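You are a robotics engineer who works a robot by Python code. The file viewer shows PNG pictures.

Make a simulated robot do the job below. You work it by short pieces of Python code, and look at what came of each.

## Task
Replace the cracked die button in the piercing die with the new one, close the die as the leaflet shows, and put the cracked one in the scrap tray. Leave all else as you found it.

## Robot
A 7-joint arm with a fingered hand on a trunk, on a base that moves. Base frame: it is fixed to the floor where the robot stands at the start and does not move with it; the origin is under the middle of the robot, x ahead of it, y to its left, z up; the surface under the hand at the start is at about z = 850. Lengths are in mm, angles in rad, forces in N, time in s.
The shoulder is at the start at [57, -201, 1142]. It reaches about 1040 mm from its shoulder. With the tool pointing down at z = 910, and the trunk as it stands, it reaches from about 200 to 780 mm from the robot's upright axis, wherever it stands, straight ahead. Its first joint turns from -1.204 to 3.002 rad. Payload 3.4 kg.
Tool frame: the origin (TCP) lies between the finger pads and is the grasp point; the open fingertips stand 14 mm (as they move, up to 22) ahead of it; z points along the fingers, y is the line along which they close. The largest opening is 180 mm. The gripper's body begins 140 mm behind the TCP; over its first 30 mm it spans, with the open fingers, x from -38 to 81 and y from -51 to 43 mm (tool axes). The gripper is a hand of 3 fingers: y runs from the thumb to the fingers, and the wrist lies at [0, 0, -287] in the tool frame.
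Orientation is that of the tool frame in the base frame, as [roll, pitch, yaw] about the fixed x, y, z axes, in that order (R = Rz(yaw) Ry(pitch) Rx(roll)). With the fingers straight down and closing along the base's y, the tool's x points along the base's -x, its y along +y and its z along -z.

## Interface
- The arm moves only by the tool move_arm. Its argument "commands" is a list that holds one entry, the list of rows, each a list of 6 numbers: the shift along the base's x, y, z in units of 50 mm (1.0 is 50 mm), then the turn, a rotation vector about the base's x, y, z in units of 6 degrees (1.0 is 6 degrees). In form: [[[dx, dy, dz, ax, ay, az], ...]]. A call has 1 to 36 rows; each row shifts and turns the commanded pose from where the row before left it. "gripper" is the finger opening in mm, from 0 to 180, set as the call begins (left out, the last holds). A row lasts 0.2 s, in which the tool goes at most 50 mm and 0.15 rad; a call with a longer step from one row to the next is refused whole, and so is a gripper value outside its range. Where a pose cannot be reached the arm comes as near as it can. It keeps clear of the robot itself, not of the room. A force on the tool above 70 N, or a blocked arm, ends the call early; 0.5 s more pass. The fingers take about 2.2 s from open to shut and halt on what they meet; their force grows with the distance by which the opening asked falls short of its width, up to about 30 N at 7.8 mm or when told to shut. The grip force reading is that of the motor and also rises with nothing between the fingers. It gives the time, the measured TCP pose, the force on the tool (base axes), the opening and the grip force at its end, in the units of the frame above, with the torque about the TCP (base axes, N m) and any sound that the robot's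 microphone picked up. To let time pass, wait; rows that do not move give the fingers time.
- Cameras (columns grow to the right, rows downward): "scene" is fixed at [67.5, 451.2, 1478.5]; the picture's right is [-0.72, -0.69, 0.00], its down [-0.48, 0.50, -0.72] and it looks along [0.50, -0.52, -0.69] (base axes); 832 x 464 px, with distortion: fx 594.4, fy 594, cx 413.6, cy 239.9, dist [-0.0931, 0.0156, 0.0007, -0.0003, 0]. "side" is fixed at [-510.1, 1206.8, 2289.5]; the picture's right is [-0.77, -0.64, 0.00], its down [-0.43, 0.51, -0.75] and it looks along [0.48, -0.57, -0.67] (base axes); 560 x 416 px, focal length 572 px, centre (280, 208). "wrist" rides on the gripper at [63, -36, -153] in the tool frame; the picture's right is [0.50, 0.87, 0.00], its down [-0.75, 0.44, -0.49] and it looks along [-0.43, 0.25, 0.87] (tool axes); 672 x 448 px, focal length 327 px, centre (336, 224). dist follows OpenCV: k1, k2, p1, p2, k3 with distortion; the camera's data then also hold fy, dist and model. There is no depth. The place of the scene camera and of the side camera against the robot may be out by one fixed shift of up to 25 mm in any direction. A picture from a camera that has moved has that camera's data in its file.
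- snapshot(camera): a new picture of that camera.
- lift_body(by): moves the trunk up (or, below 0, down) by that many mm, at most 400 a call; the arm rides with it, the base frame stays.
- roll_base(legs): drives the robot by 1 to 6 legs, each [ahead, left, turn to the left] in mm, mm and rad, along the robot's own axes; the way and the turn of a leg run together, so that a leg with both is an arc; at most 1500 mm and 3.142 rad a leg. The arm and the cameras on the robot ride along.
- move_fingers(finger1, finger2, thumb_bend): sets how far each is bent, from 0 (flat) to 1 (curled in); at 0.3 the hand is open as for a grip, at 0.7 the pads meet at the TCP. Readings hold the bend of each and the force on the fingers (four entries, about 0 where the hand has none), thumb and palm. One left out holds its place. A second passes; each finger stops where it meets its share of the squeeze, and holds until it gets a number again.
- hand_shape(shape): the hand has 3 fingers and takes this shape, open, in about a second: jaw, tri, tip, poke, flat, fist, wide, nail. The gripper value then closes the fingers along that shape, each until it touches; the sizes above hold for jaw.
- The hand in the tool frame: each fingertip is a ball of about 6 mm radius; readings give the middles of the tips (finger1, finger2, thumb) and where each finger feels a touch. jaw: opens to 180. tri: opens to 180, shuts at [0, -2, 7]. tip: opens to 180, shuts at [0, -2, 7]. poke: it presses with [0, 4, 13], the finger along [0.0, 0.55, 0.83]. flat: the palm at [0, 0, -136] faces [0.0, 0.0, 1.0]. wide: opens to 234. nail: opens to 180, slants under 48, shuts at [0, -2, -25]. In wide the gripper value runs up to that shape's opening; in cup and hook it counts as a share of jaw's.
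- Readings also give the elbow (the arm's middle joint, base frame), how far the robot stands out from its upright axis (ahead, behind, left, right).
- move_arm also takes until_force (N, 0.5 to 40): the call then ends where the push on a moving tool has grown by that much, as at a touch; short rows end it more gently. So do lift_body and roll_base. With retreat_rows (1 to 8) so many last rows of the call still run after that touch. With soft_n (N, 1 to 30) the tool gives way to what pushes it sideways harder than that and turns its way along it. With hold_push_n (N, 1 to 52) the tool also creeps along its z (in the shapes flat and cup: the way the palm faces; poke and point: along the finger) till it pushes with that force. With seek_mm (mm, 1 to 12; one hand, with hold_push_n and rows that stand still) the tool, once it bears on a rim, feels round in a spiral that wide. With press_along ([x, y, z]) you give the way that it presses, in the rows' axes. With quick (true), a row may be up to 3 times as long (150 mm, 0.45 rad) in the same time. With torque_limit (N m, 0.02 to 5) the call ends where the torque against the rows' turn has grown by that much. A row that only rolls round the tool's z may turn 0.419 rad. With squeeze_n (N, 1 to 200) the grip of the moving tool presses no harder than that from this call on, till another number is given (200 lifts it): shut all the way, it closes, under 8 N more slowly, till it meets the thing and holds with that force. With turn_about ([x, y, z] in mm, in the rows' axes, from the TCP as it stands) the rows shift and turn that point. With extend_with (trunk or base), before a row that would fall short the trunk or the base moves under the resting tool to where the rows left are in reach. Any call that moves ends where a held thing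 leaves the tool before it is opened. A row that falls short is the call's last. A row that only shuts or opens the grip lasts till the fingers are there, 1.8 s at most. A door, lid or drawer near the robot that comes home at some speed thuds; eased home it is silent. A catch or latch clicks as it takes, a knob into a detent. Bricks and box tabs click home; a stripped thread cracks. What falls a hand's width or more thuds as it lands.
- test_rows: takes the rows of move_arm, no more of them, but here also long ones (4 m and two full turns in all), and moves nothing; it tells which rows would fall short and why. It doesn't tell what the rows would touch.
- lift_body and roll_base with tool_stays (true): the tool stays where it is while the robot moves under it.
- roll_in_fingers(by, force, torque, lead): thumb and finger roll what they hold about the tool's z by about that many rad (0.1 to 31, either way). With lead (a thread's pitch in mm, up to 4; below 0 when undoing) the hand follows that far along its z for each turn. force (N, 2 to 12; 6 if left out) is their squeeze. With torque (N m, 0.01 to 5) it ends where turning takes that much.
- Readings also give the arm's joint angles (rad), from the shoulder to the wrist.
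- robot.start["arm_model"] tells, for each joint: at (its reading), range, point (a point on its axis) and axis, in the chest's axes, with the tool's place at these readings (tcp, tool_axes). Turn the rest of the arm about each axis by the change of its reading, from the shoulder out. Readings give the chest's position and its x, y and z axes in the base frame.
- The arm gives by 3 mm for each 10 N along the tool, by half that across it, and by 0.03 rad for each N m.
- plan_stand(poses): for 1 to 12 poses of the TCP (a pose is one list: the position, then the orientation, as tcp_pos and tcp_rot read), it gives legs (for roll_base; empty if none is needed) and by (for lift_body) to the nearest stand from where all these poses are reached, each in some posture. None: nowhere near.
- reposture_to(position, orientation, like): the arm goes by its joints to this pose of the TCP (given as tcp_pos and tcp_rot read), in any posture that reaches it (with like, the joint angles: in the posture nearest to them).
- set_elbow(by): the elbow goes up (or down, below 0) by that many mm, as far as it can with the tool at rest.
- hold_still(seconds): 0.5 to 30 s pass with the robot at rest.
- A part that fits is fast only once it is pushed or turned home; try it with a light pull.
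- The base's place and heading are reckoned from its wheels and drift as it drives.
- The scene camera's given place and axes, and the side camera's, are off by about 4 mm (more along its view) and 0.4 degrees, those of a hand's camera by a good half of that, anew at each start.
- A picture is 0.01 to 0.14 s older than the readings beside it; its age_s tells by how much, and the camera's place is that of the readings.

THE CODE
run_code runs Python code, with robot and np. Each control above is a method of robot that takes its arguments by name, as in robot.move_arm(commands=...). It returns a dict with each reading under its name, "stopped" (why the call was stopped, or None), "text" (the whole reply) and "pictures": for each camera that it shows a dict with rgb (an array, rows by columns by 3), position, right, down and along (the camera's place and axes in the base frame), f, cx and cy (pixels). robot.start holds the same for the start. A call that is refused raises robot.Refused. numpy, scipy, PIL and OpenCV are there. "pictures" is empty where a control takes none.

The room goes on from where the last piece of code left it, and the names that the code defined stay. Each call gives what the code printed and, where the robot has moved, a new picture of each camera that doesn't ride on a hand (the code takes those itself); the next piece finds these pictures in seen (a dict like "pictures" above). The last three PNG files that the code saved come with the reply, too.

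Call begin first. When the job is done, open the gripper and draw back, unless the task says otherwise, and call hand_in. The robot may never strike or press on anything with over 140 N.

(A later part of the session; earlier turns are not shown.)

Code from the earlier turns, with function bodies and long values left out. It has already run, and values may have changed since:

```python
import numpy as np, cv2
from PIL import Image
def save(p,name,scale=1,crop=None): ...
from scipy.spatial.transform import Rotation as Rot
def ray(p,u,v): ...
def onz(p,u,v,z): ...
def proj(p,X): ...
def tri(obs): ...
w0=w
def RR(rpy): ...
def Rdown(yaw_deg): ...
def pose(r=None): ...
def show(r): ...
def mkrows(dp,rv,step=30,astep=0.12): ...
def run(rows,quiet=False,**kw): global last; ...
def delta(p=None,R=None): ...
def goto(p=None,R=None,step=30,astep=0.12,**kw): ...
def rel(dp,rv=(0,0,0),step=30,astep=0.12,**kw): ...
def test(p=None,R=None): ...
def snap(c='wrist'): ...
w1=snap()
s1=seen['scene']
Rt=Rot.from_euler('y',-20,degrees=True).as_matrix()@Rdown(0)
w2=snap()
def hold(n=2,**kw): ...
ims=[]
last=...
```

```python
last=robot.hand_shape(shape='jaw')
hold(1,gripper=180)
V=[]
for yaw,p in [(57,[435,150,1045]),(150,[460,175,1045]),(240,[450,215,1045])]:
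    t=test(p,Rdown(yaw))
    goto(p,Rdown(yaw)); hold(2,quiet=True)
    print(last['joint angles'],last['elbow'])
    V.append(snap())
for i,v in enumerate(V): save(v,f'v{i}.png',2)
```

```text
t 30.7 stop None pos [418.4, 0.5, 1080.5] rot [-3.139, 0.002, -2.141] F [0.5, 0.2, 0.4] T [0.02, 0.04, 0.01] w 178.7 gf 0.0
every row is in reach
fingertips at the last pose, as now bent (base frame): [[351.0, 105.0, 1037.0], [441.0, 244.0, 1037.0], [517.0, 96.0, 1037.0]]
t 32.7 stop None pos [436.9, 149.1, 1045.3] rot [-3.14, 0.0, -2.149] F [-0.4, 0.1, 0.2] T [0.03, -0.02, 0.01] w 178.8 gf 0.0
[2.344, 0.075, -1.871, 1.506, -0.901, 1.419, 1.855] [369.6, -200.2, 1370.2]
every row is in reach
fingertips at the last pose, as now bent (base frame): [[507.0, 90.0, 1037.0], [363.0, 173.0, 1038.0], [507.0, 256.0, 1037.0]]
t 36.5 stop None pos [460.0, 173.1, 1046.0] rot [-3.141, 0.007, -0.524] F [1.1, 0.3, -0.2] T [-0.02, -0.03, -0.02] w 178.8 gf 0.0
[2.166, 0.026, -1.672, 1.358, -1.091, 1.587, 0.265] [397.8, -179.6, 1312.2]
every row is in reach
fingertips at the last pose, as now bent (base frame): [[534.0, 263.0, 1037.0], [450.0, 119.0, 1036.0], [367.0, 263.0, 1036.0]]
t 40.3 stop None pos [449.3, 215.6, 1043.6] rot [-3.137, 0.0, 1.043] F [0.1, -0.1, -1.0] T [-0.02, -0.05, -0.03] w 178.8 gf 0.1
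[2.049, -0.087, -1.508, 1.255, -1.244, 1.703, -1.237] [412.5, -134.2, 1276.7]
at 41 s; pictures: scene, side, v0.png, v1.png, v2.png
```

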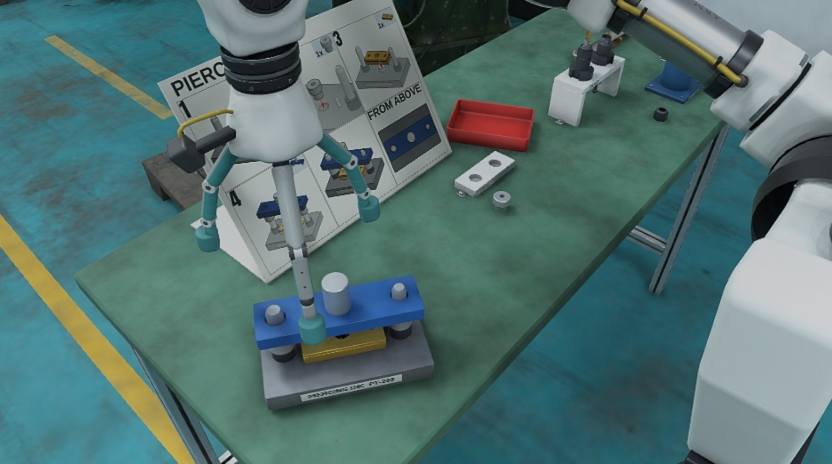

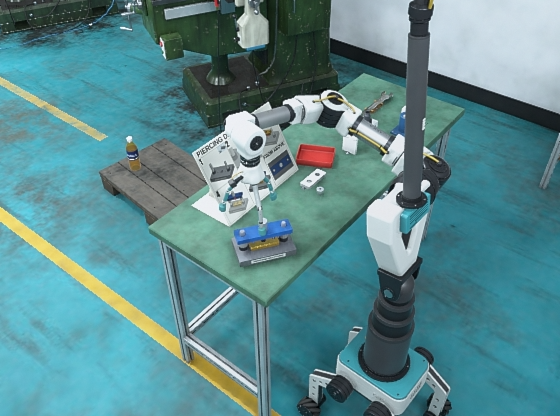

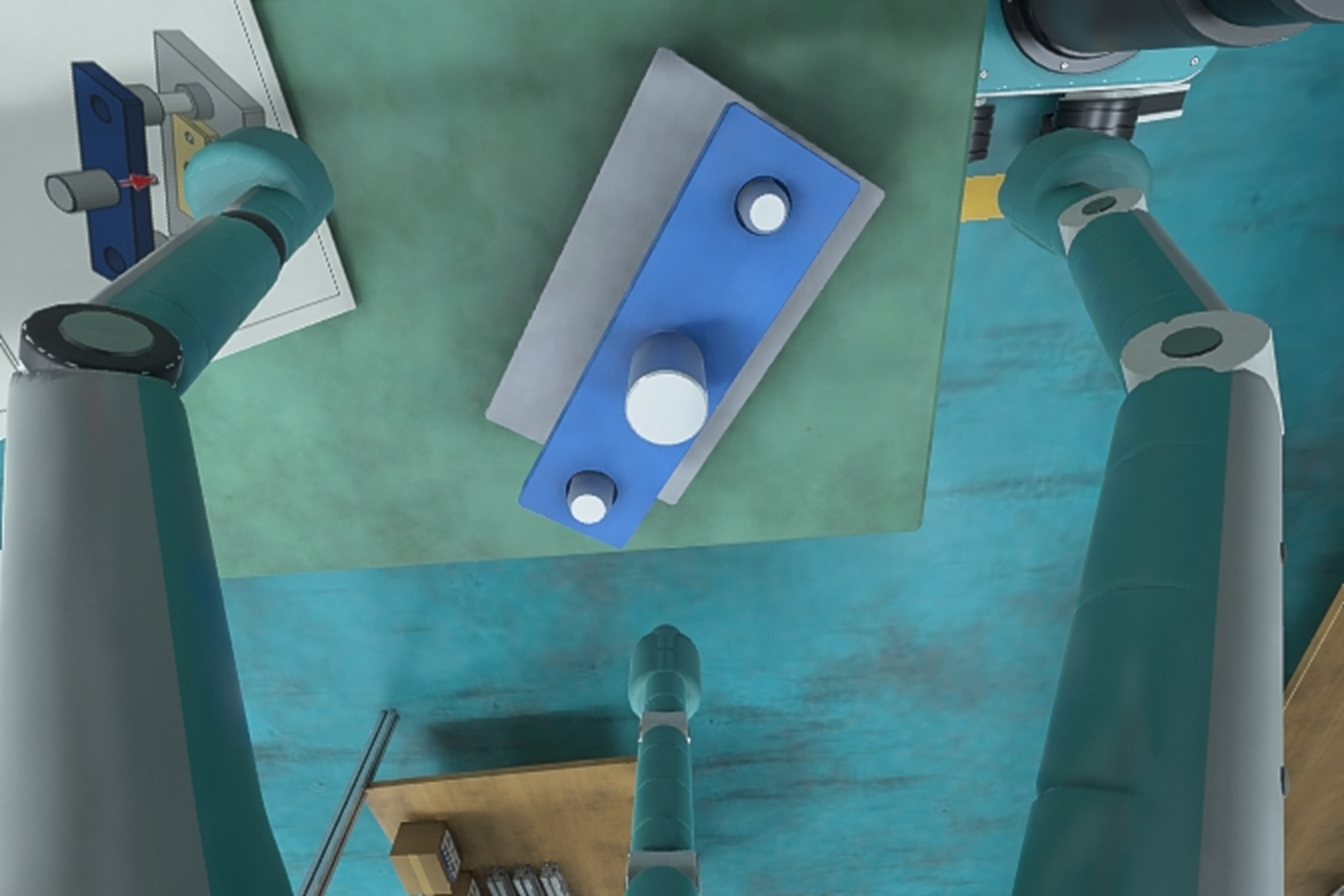

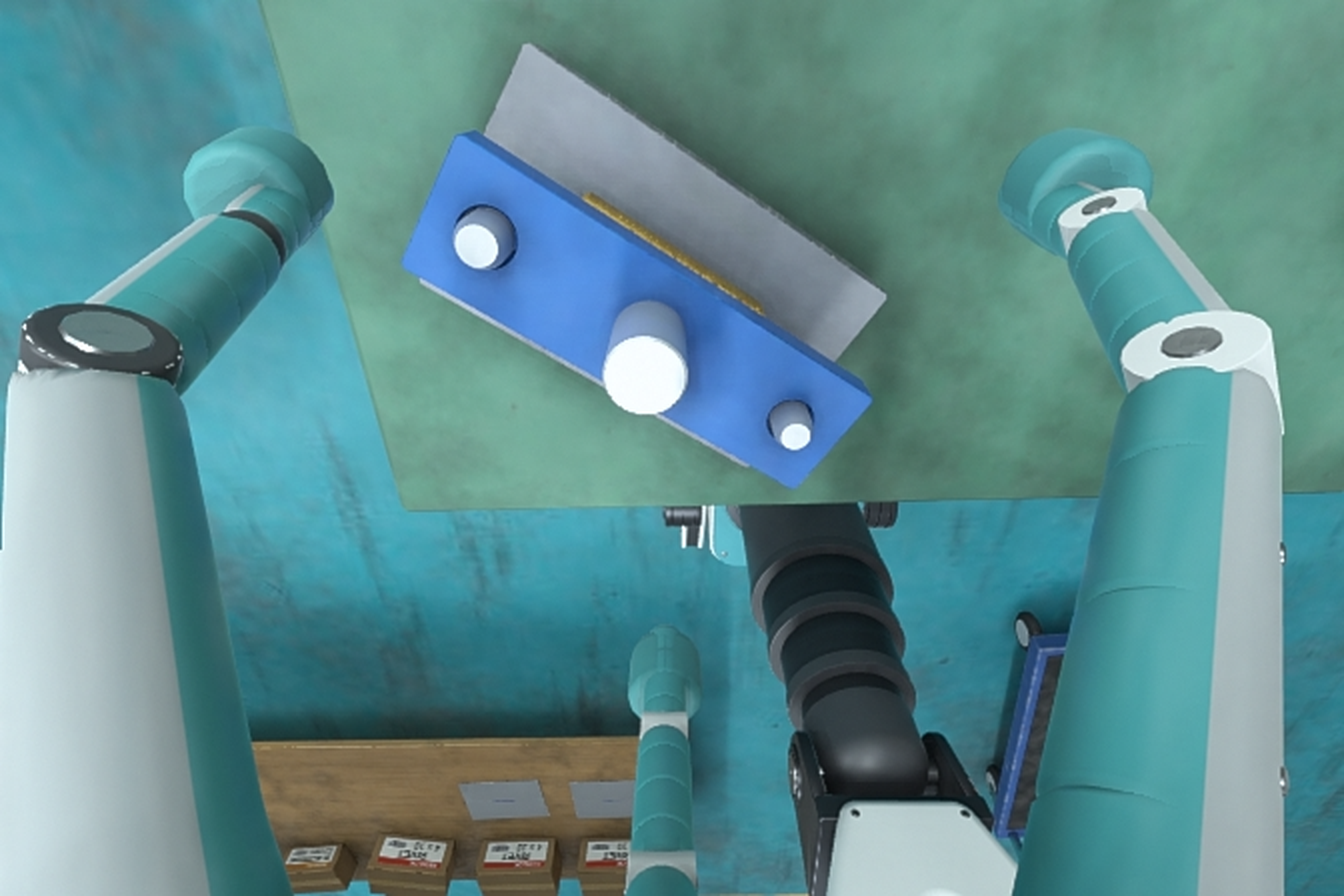

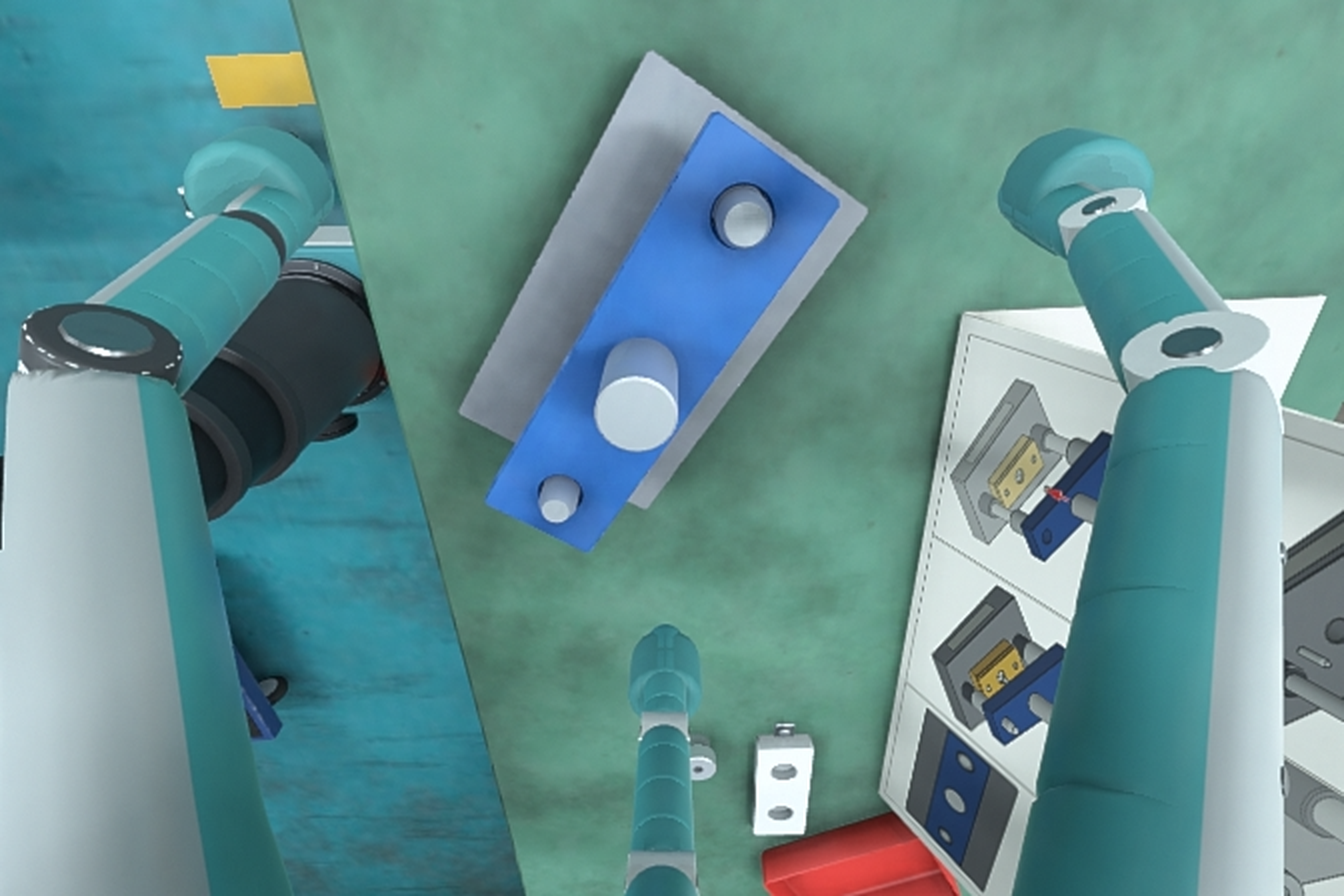

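```python
from scipy.optimize import least_squares
w0['tcp']=pose(robot.start)
obs={
 0:dict(sh=(666,407),pR=(768,212),pL=(589,508),bRB=(663,47),bRF=(885,194),bLB=(486,415),bLF=(675,504),tRB=(733,102),tRF=(860,183),tLB=(520,504),tLF=(623,549)),
 1:dict(sh=(645,374),pR=(795,435),pL=(477,245),bLB=(527,43),bRB=(886,296),tLB=(458,135),tLF=(402,265),tRB=(872,400),tRF=(793,488)),
 2:dict(sh=(636,413),pR=(556,508),pL=(745,223),bLF=(652,51),bLB=(868,209),bRF=(459,412),bRB=(644,509),tLF=(716,112),tLB=(840,201),tRF=(485,502),tRB=(588,552)),
 3:dict(sh=(940,446),pR=(866,278),pL=(960,530),bRF=(922,127),bRB=(700,241),bLB=(836,520),bLF=(1019,447),tRF=(906,191),tRB=(777,249),tLB=(914,563),tLF=(1014,526))}
views=V+[w0]
for v in views:
    p,R=v['tcp']; print(R.T@(v['position']-p),R.T@v['right'],R.T@v['along'])
names=sorted(obs[0]); X0={}
for n in names:
    X0[n],e=tri([(views[i],o[n][0]/2,o[n][1]/2) for i,o in obs.items() if n in o]); print(n,X0[n],e)
def adj(v,c,d=np.zeros(6)):
    C=np.stack([v['right'],v['down'],v['along']],1)
    q=dict(v); C2=Rot.from_rotvec(d[3:]).as_matrix()@C@Rot.from_rotvec(c[3:]).as_matrix()
    q['position']=np.array(v['position'])+C@c[:3]+d[:3]; q['right'],q['down'],q['along']=C2.T
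    return q
def res(x):
    c=x[:6]; D=x[6:6+6*len(views)].reshape(-1,6); P=x[6+6*len(views):].reshape(-1,3); r=[]
    for i,o in obs.items():
        q=adj(views[i],c,D[i])
        for n,uv in o.items(): r+=list((proj(q,P[names.index(n)])[0]-np.array(uv)/2)/0.6)
    r+=list(c[:3]/2.5)+list(c[3:]/0.004)+list((D[:,:3]/0.6).ravel())+list((D[:,3:]/0.002).ravel())
    return np.array(r)
x0=np.r_[np.zeros(6+6*len(views)),np.array([X0[n] for n in names]).ravel()]
sol=least_squares(res,x0,x_scale='jac'); x=sol.x
print('cam',x[:3],x[3:6]*1000,'cost',sol.cost)
P=dict(zip(names,x[6+6*len(views):].reshape(-1,3)))
for n in names: print(n,P[n])
a=P['pL']-P['pR']; print(np.linalg.norm(a),np.degrees(np.arctan2(a[1],a[0])),(P['pL']+P['pR'])/2)
for m,n in [('bRB','bLB'),('bRB','bRF'),('tRB','tLB'),('tRB','tRF')]: print(m,n,np.linalg.norm(P[m]-P[n]))
CAM=x[:6].copy()
```

```text
[  63.47  -37.97 -153.05] [ 0.5   0.87 -0.  ] [-0.43  0.25  0.87]
[  62.3   -35.85 -152.15] [ 0.5   0.87 -0.  ] [-0.43  0.25  0.87]
[  62.47  -34.92 -153.04] [0.5  0.87 0.  ] [-0.43  0.25  0.87]
[  63.7   -35.8  -153.13] [0.5  0.87 0.  ] [-0.43  0.24  0.87]
bLB [543.4  234.02 871.99] [2.5, 1.4, 1.3, 0.7]
bLF [442.19 297.97 873.07] [1.7, 0.7, 1.0]
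bRB [433.92  63.95 872.03] [2.3, 1.8, 2.0, 1.2]
bRF [333.87 128.5  873.16] [2.2, 1.8, 0.5]
pL [477.94 243.07 953.95] [2.4, 1.8, 2.0, 1.0]
pR [398.91 119.98 953.23] [2.5, 1.6, 1.6, 0.7]
sh [438.67 181.59 981.35] [2.9, 1.7, 2.1, 1.0]
tLB [513.42 248.24 940.01] [2.1, 1.8, 1.2, 1.1]
tLF [466.95 277.95 940.07] [2.1, 1.6, 1.6, 1.1]
tRB [409.35  84.74 939.85] [3.0, 2.2, 1.7, 1.2]
tRF [363.5  115.35 941.14] [3.1, 1.8, 1.9, 0.5]
cam [2.44 1.56 0.86] [ 1.24 -2.13  0.56] cost 19.669287724399233
bLB [542.21 232.85 875.71]
bLF [442.39 296.48 877.28]
bRB [433.88  65.29 876.3 ]
bRF [335.24 129.44 877.95]
pL [477.41 241.72 957.19]
pR [399.47 120.4  956.96]
sh [438.67 181.01 984.49]
tLB [512.48 246.85 943.44]
tLF [466.69 276.08 943.52]
tRB [409.75  85.76 943.62]
tRF [364.55 115.68 945.04]
144.20450513798176 57.28324796828155 [438.44 181.06 957.07]
bRB bLB 199.52931668203678
bRB bRF 117.67544878567334
tRB tLB 191.05818556773943
tRB tRF 54.22588630680281
at 41 s; pictures: none, as the robot has not moved
```

```python
DC=np.array([438.5,181.0]); DA=57.3
ua=np.array([np.cos(np.radians(DA)),np.sin(np.radians(DA)),0]); ub=np.array([ua[1],-ua[0],0]); uz=np.array([0,0,1.])
def D(a,b,z): return np.r_[DC,0]+a*ua+b*ub+z*uz
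def toD(X): 
    X=np.array(X)-np.r_[DC,0]; return np.array([X@ua,X@ub,X[...,2]]).T
def snap(c='wrist'):
    p=robot.snapshot(camera=c)['pictures'][c]; p['tcp']=pose()
    if c=='wrist': p=adj(p,CAM)
    return p
def campose(p):
    # tcp pose implied by the (uncorrected) camera pose
    return p
goto([438.5,181,1045],Rdown(57.3),gripper=70); 
for i in range(4):
    hold(2); 
print(last['text'])
```

```text
t 44.7 stop None pos [441.5, 193.7, 1044.4] rot [3.133, -0.007, 2.886] F [0.2, -0.2, 0.5] T [-0.01, 0.0, -0.01] w 69.2 gf 0.1
t 45.2 stop None pos [441.7, 193.7, 1044.6] rot [3.134, -0.006, 2.886] F [0.2, 0.0, -0.1] T [0.0, -0.04, 0.0] w 69.2 gf 0.0
t 45.7 stop None pos [441.9, 193.5, 1044.7] rot [3.134, -0.006, 2.886] F [-0.3, -0.4, 0.0] T [0.0, 0.01, -0.03] w 69.2 gf 0.1
t 46.2 stop None pos [441.9, 193.4, 1044.8] rot [3.134, -0.006, 2.886] F [0.0, 0.2, -0.7] T [0.02, -0.03, -0.01] w 69.2 gf 0.0
t 46.7 stop None pos [441.9, 193.4, 1044.7] rot [3.134, -0.006, 2.886] F [-0.3, 0.1, 0.9] T [-0.03, 0.01, 0.0] w 69.2 gf 0.2
time: 46.7
tcp_pos: [441.9, 193.4, 1044.7]
tcp_rot: [3.134, -0.006, 2.886]
force: [-0.3, 0.1, 0.9]
mean force: [0.05, 0.06, -0.03]
torque: [-0.03, 0.01, 0.0]
gripper_width: 69.2
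grip_force: 0.2
shape: jaw
bend: [0.55, 0.55, 0.55]
finger forces: [0.1, 0.0, 0.0, 0.1, 0.0, 0.1]
fingertips: [[35.6, 21.0, 6.7], [-35.0, 21.0, 7.4], [0.4, -40.7, 7.1]]
joint angles: [1.784, -0.106, -1.134, 1.335, -1.587, 1.998, -2.998]
elbow: [435.4, -129.6, 1186.6]
joints allow a turn about the tool's z of: [5.934, 0.0]
trunk travel left (down, up): [-250.0, 292.0]
robot x, y, heading: [-3.5, -1.5, 0.005]
stands out: [552.0, 255.0, 256.0, 267.0]
chest position: [42.6, -0.5, 1140.0]
chest axes: [[0.9914, 0.0001, -0.1312], [0.0, 1.0, 0.001], [0.1312, -0.001, 0.9913]]
at 47 s; pictures: scene, side
```

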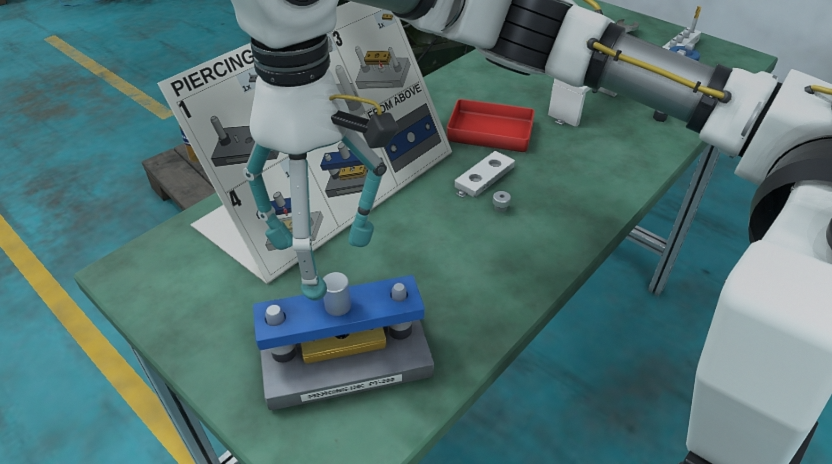

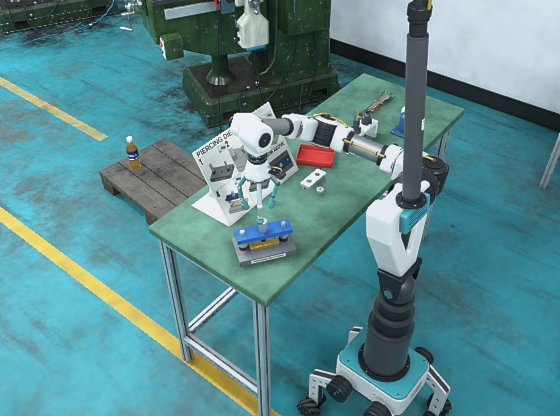

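```python
def yawof(R):
    y=np.degrees(np.arctan2(-R[0,1],R[1,1])); return y
def delta(p=None,R=None):
    p0,R0=pose()
    dp=np.zeros(3) if p is None else np.array(p,float)-p0
    rv=np.zeros(3) if R is None else Rot.from_matrix(R@R0.T).as_rotvec()
    j7=last['joint angles'][6]-rv[2]
    if abs(j7)>3.3: raise Exception('wrist limit: turn the other way')
    return dp,rv
rel([0,0,10],[0,0,-2.5])
goto([438.5,181,1050],Rdown(57.3+40))
goto([438.5,181,1045],Rdown(57.3))
hold(2)
print(last['joint angles'],last['elbow'])
v=snap(); save(v,'w.png',2)
print(proj(v,[P['sh'],P['pL'],P['pR']])*2)
```

```text
t 51.5 stop None pos [442.7, 195.0, 1055.7] rot [3.14, -0.001, 0.387] F [-0.1, 0.2, -0.2] T [0.01, -0.02, 0.02] w 69.2 gf 0.1
t 55.3 stop None pos [436.9, 180.3, 1048.3] rot [3.133, 0.004, -1.444] F [0.8, 0.2, -0.3] T [0.01, 0.01, 0.03] w 69.2 gf 0.1
t 57.0 stop None pos [438.8, 182.6, 1045.1] rot [3.141, -0.005, -2.14] F [-0.6, 0.8, 0.9] T [0.04, -0.03, -0.02] w 69.2 gf 0.0
t 57.4 stop None pos [438.8, 182.4, 1045.2] rot [3.141, -0.005, -2.14] F [-0.4, 0.2, 0.3] T [0.0, 0.02, 0.03] w 69.2 gf 0.1
[2.323, -0.007, -1.848, 1.414, -0.902, 1.445, 1.854] [375.4, -169.4, 1360.3]
[[664.91 323.35]
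 [580.95 446.11]
 [775.65 111.97]]
at 57 s; pictures: scene, side, w.png
```

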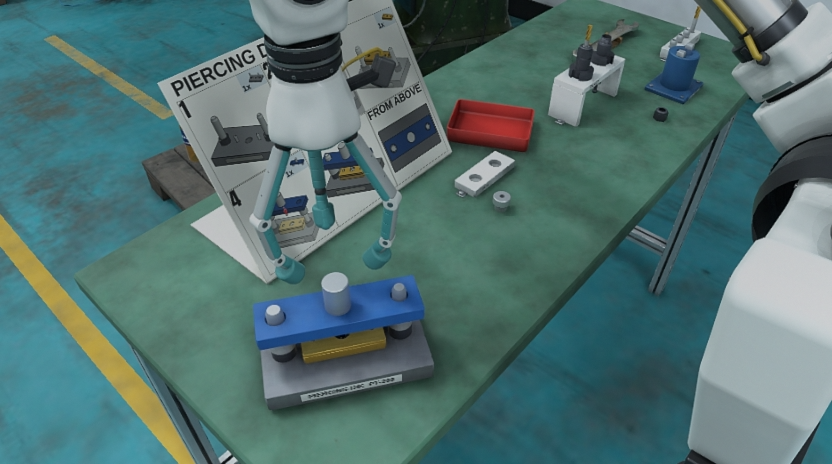

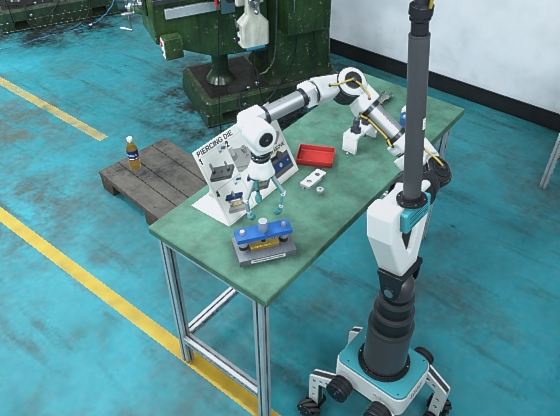

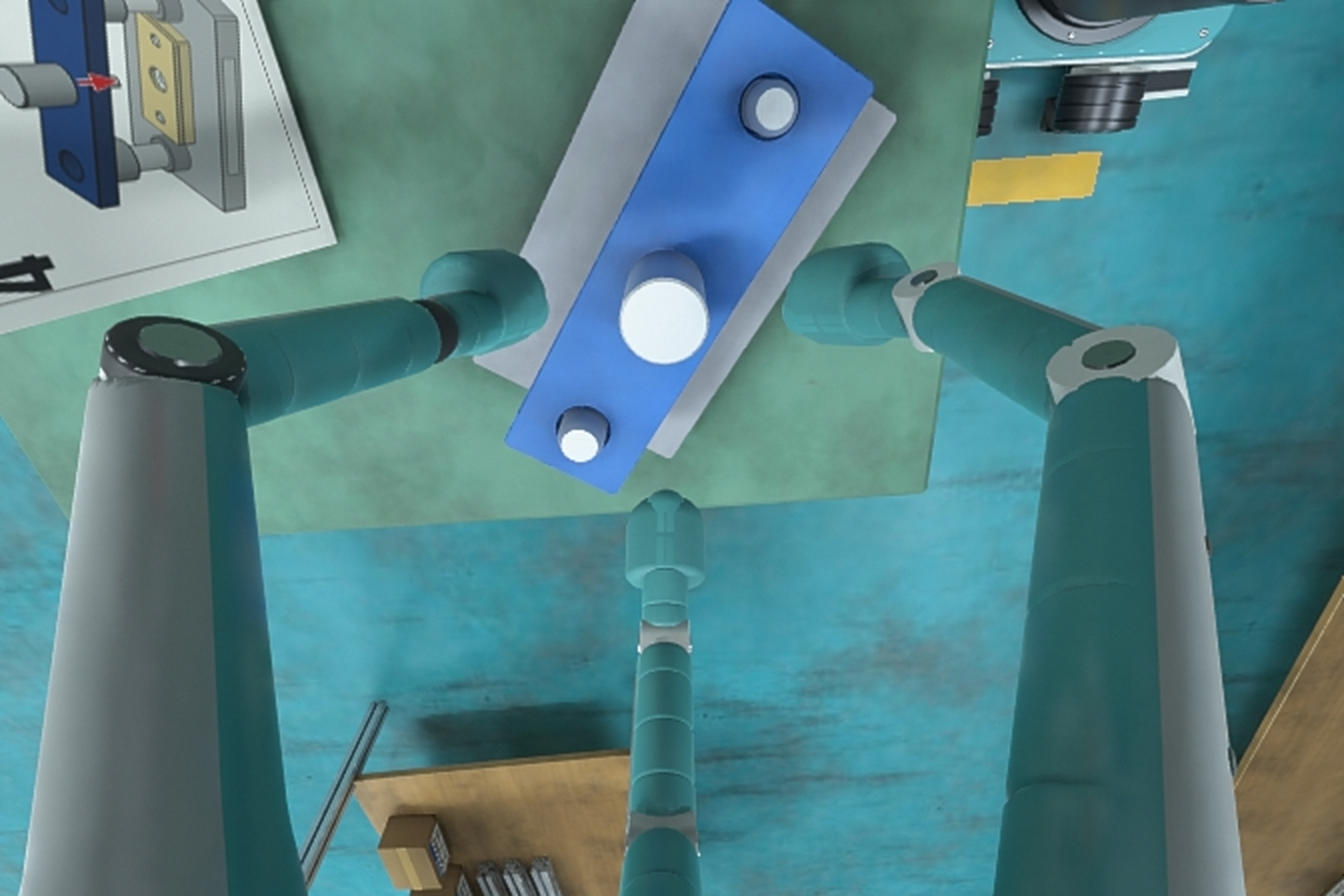

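```python
goto([438.5,181,1000],Rdown(57.3),gripper=56)
goto([438.5,181,972],Rdown(57.3),step=10,until_force=6)
hold(2)
v=snap(); save(v,'w0.png',2)
print(proj(v,[P['sh'],P['pL'],P['pR']])*2)
p=snap('scene'); save(p,'s.png',4,(230,170,450,430))
```

```text
t 58.5 stop None pos [436.2, 179.8, 1000.1] rot [3.141, -0.005, -2.14] F [0.7, 0.4, -1.1] T [0.0, 0.0, 0.02] w 55.7 gf 0.1
t 60.1 stop None pos [440.8, 181.9, 973.1] rot [-3.141, 0.005, -2.141] F [-0.3, 0.1, -0.3] T [0.03, 0.03, 0.04] w 56.3 gf 0.1
t 60.6 stop None pos [440.7, 181.9, 973.0] rot [-3.141, 0.005, -2.141] F [-0.8, -0.2, -0.2] T [-0.04, -0.02, 0.0] w 56.3 gf 0.1
[[667.12 422.76]
 [558.49 554.95]
 [824.44 128.13]]
at 61 s; pictures: scene, side, w0.png, s.png
```

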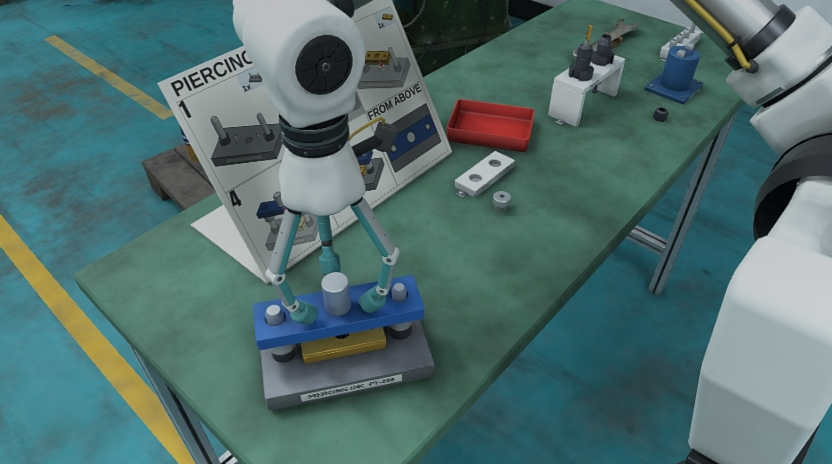

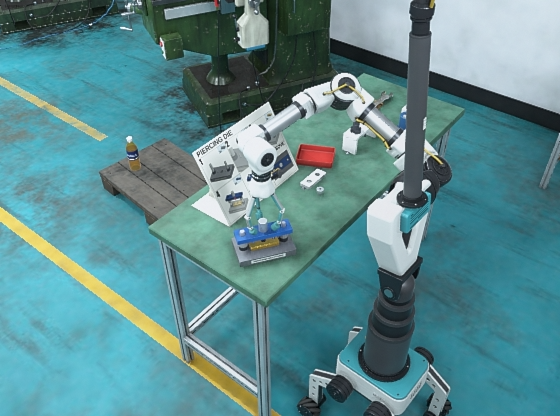

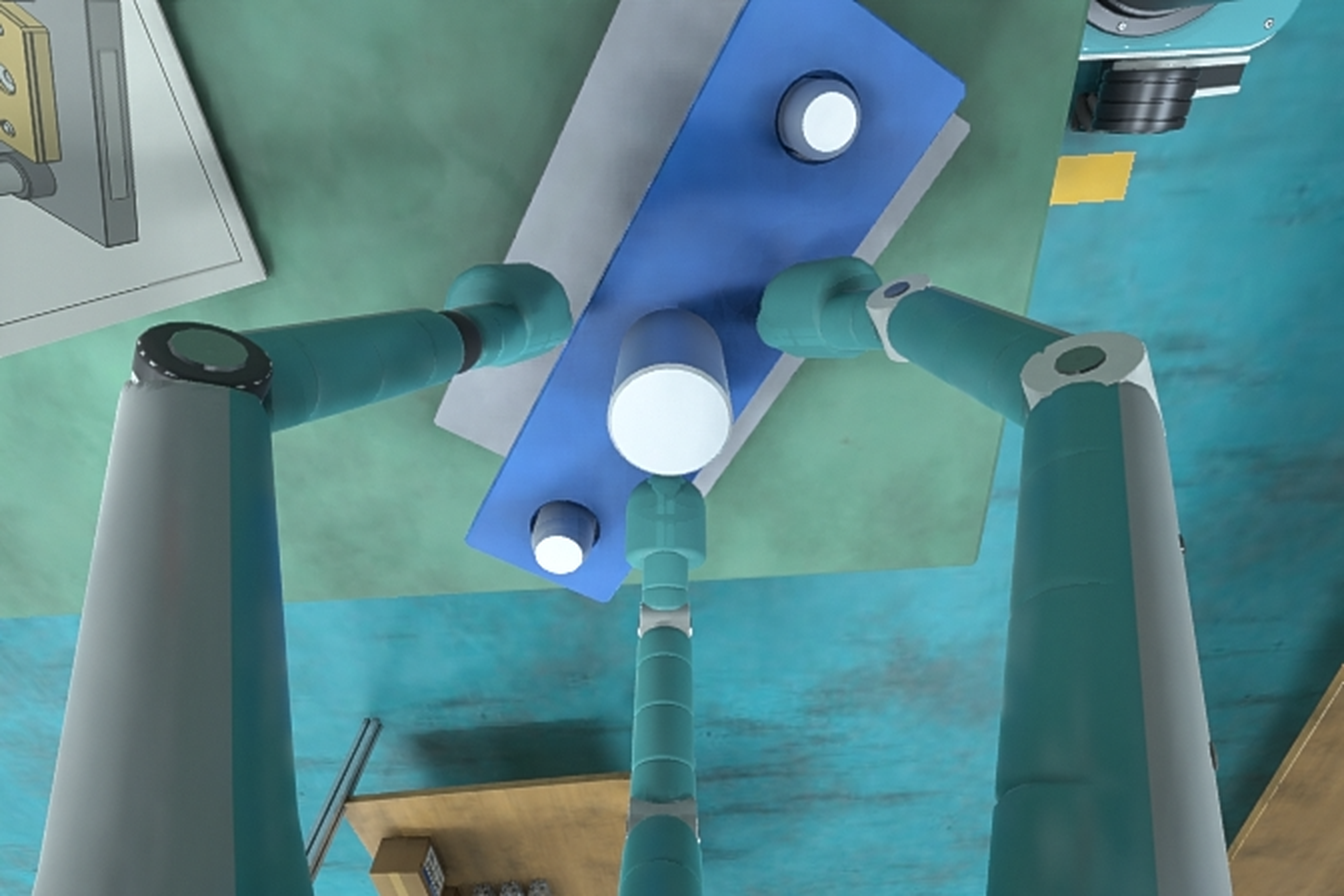

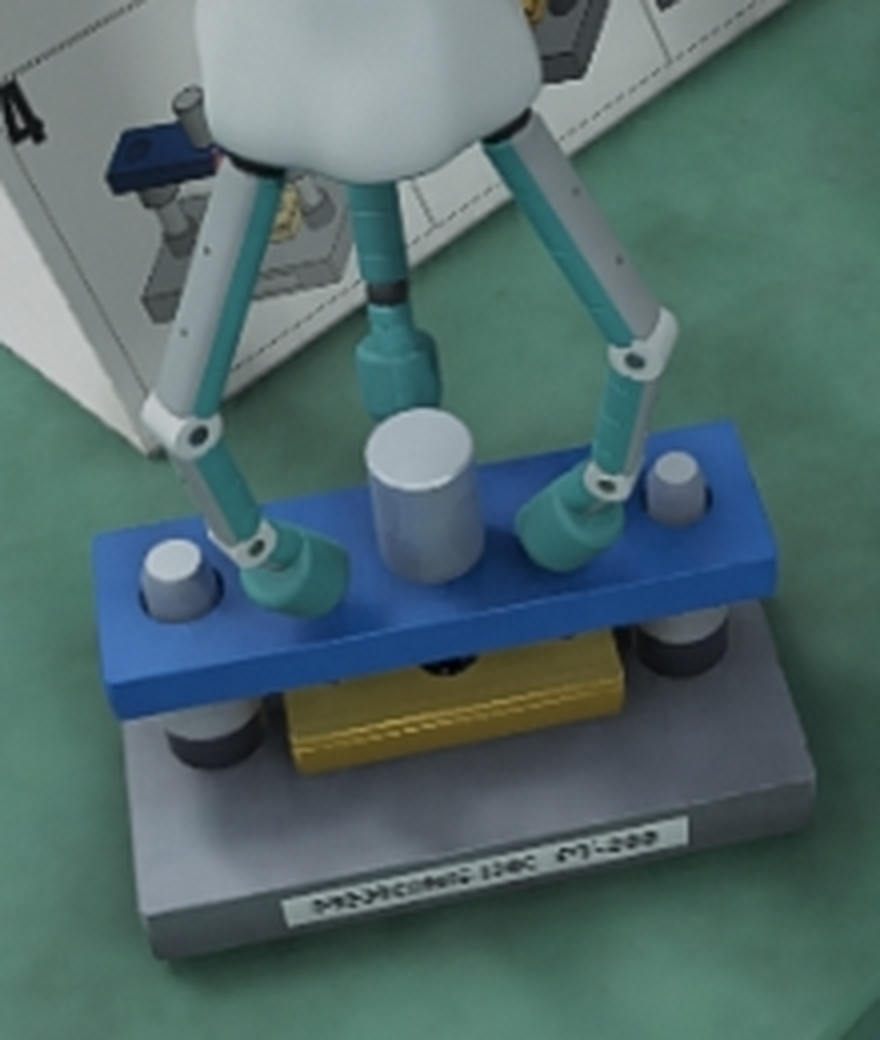

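```python
pit=np.arcsin(0.4914); az=np.radians(-30)
er=np.array([np.cos(az),np.sin(az),0])
TC0=dict(position=np.array([63.,-36.3,-153.]),right=np.array([0.5,np.sqrt(.75),0]),along=-er*np.sin(pit)+uz*np.cos(pit),f=327.3,cx=336.,cy=224.)
TC0['down']=np.cross(TC0['along'],TC0['right'])
TC=adj(TC0,CAM)
print(TC)
print(proj(TC,[[0,0,7],[0,0,-12],[0,0,100],[0,-34,7],[29.5,17,7],[-29.5,17,7]])*2)
print('shank in tool',onz(TC,670/2,420/2,-12), 'posts',onz(TC,559/2,555/2,15.5),onz(TC,830/2,122/2,15.5))
print('shank in tool',onz(TC,670/2,420/2,-14), 'posts',onz(TC,559/2,555/2,13.5),onz(TC,830/2,122/2,13.5))
def tcp_from_cam(v):
    Cw=np.stack([v['right'],v['down'],v['along']],1); Ct=np.stack([TC['right'],TC['down'],TC['along']],1)
    R=Cw@Ct.T; return v['position']-R@TC['position'],Rot.from_matrix(R@Rdown(DA).T).as_rotvec()*1000
print(tcp_from_cam(v))
for i in range(3):
    print(tcp_from_cam(snap()))
```

```text
{'position': array([  62.68,  -33.3 , -153.02]), 'right': array([0.5 , 0.87, 0.  ]), 'along': array([-0.43,  0.24,  0.87]), 'f': 327.3, 'cx': 336.0, 'cy': 224.0, 'down': array([-0.76,  0.44, -0.49])}
[[663.96 385.49]
 [662.99 417.6 ]
 [666.89 288.41]
 [547.32 324.  ]
 [779.79 323.6 ]
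 [664.75 492.69]]
shank in tool [  0.28   1.79 -12.  ] posts [-72.62   1.81  15.5 ] [73.35  2.3  15.5 ]
shank in tool [  1.17   1.29 -14.  ] posts [-71.02   1.4   13.5 ] [73.23  1.87 13.5 ]
(array([439.64, 179.7 , 972.3 ]), array([ 2.46, -2.25,  1.29]))
(array([439.64, 179.7 , 972.3 ]), array([ 2.46, -2.25,  1.29]))
(array([439.64, 179.7 , 972.3 ]), array([ 2.46, -2.25,  1.29]))
(array([439.64, 179.7 , 972.3 ]), array([ 2.46, -2.25,  1.29]))
at 61 s; pictures: none, as the robot has not moved
```

```python
rel([-1.7,0.3,0])
hold(1,gripper=36)
hold(1,gripper=0); hold(3)
print(last['text'])
vg=snap(); save(vg,'w0.png',2)
```

```text
t 61.2 stop None pos [437.6, 182.7, 973.0] rot [-3.141, 0.005, -2.141] F [0.3, -0.3, 0.0] T [-0.01, -0.04, -0.02] w 56.3 gf 0.0
t 62.6 stop None pos [437.5, 182.8, 973.0] rot [-3.141, 0.005, -2.141] F [-0.1, 0.2, 0.2] T [0.0, -0.01, 0.01] w 35.3 gf 0.1
t 64.5 stop None pos [438.3, 181.1, 971.6] rot [3.14, 0.004, -2.138] F [0.7, 1.5, -0.5] T [0.04, 0.06, 0.06] w 26.3 gf 30.1
t 65.2 stop None pos [438.4, 180.7, 971.6] rot [3.14, 0.004, -2.138] F [1.0, 1.1, -0.4] T [0.0, 0.1, 0.02] w 26.3 gf 29.5
time: 65.2
tcp_pos: [438.4, 180.7, 971.6]
tcp_rot: [3.14, 0.004, -2.138]
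force: [1.0, 1.1, -0.4]
mean force: [1.13, 1.02, -0.08]
torque: [0.0, 0.1, 0.02]
gripper_width: 26.3
grip_force: 29.5
shape: jaw
bend: [0.65, 0.65, 0.64]
finger forces: [29.1, 28.4, 0.0, 0.1, 30.5, 0.1]
fingertips: [[14.7, 10.0, 7.3], [-14.7, 9.0, 7.3], [0.0, -18.0, 5.6]]
touch: [[12.7, 8.0, 6.9], [-12.5, 8.3, 7.0], [0.3, -15.8, 6.0]]
joint angles: [2.246, -0.014, -1.922, 1.499, -0.974, 1.302, 1.897]
elbow: [389.5, -166.6, 1335.4]
joints allow a turn about the tool's z of: [1.745, -5.061]
trunk travel left (down, up): [-250.0, 292.0]
robot x, y, heading: [-3.5, -1.5, 0.005]
stands out: [550.0, 255.0, 250.0, 268.0]
chest position: [40.1, -0.3, 1145.2]
chest axes: [[0.9921, 0.0001, -0.1253], [0.0, 1.0, 0.0007], [0.1253, -0.0007, 0.9921]]
at 65 s; pictures: scene, side, w0.png
```

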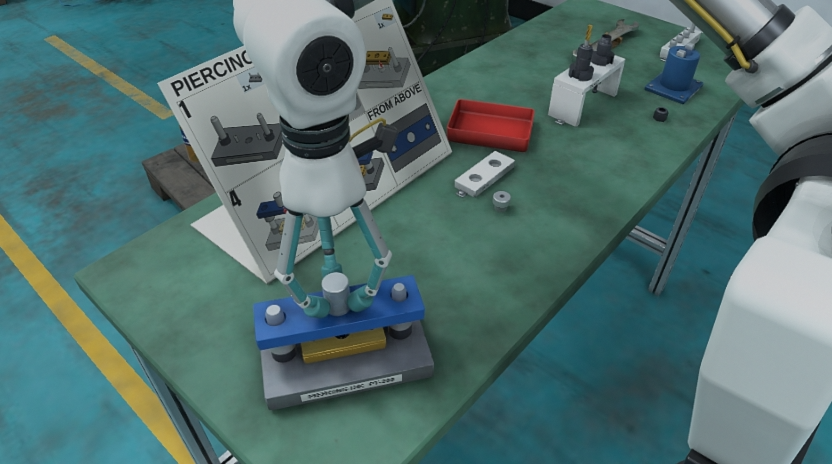

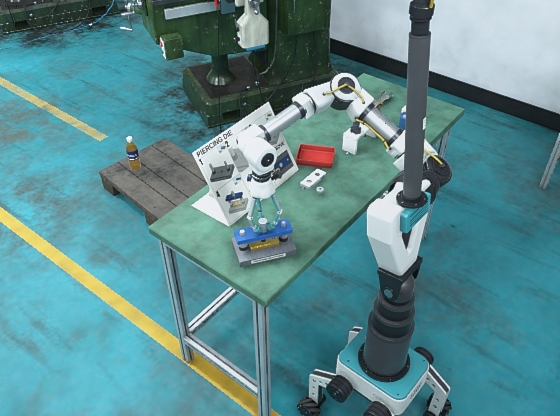

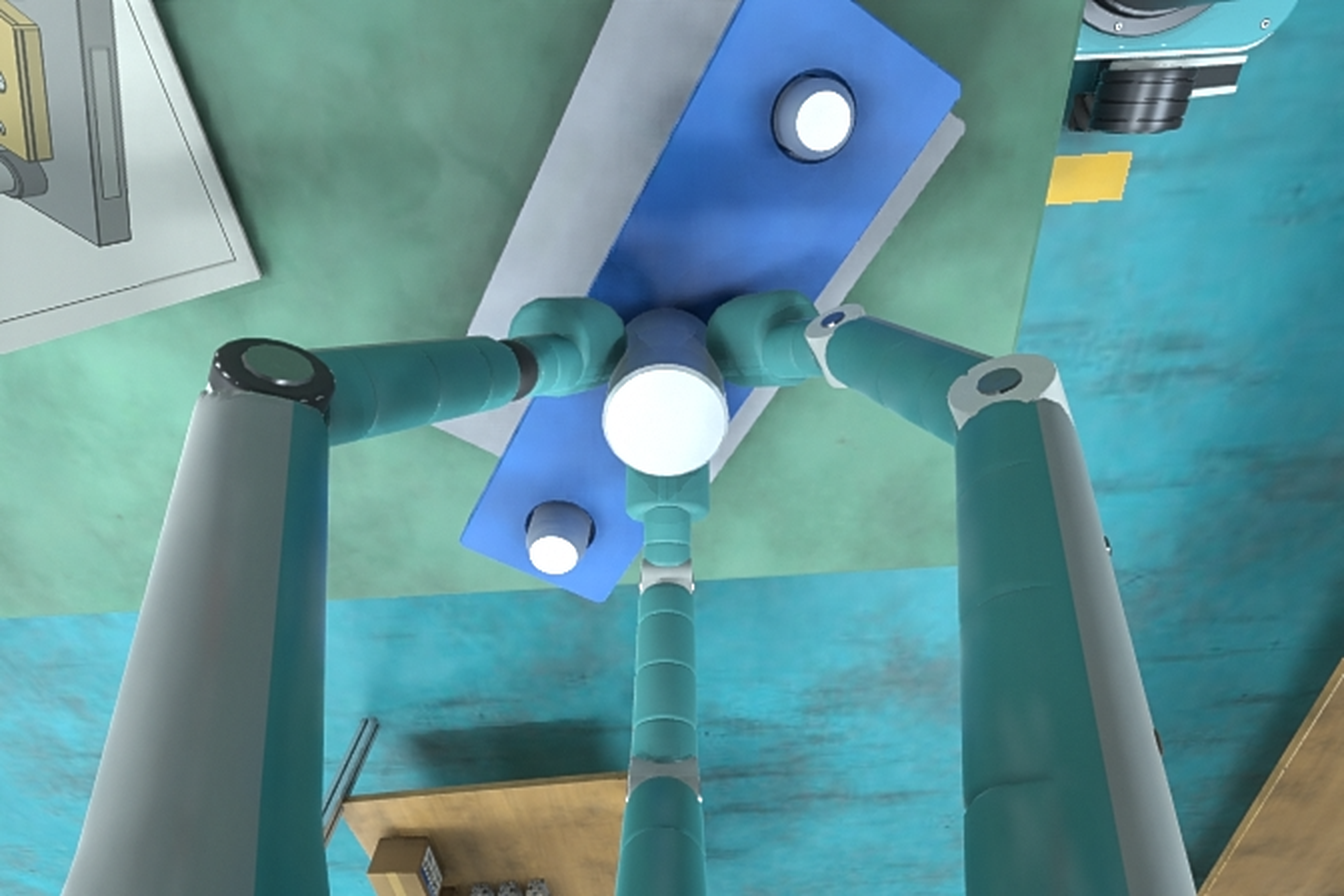

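```python
def st(r=None):
    r=r or last
    print('pos',r['tcp_pos'],'rot',r['tcp_rot'],'mF',r.get('mean force',r['force']),'T',r['torque'],'w',r['gripper_width'],'ff',r['finger forces'],r['stopped'],r.get('sound',''))
def stepz(dz,n=2,**kw):
    r=run([[0,0,dz/n/50,0,0,0]]*n+[[0]*6]*3,quiet=True,**kw); st(); return r
for i in range(4):
    r=stepz(5)
    if abs(r['force'][2])>30: break
v=snap(); save(v,'w0.png',2)
p=snap('scene'); save(p,'s.png',4,(230,170,450,430))
```

```text
pos [438.9, 182.8, 974.8] rot [3.14, 0.004, -2.138] mF [-0.71, 0.89, -5.37] T [-0.02, 0.01, 0.08] w 25.8 ff [29.9, 27.0, 0.0, 0.0, 30.3, 0.0] None 
pos [437.8, 181.7, 979.3] rot [3.14, 0.004, -2.138] mF [-0.37, 1.35, -8.88] T [0.03, 0.06, 0.05] w 25.8 ff [29.8, 27.1, 0.0, 0.1, 30.4, 0.0] None 
pos [438.2, 181.1, 986.8] rot [3.14, 0.004, -2.138] mF [-0.81, 1.45, -8.92] T [0.07, 0.08, 0.05] w 25.9 ff [30.0, 27.1, 0.0, 0.0, 30.0, 0.1] None 
pos [439.2, 181.5, 992.9] rot [3.14, 0.004, -2.138] mF [-1.36, 0.76, -8.61] T [0.01, 0.05, 0.06] w 26.1 ff [30.3, 26.4, 0.1, 0.0, 29.8, 0.1] None
at 70 s; pictures: scene, side, w0.png, s.png
```

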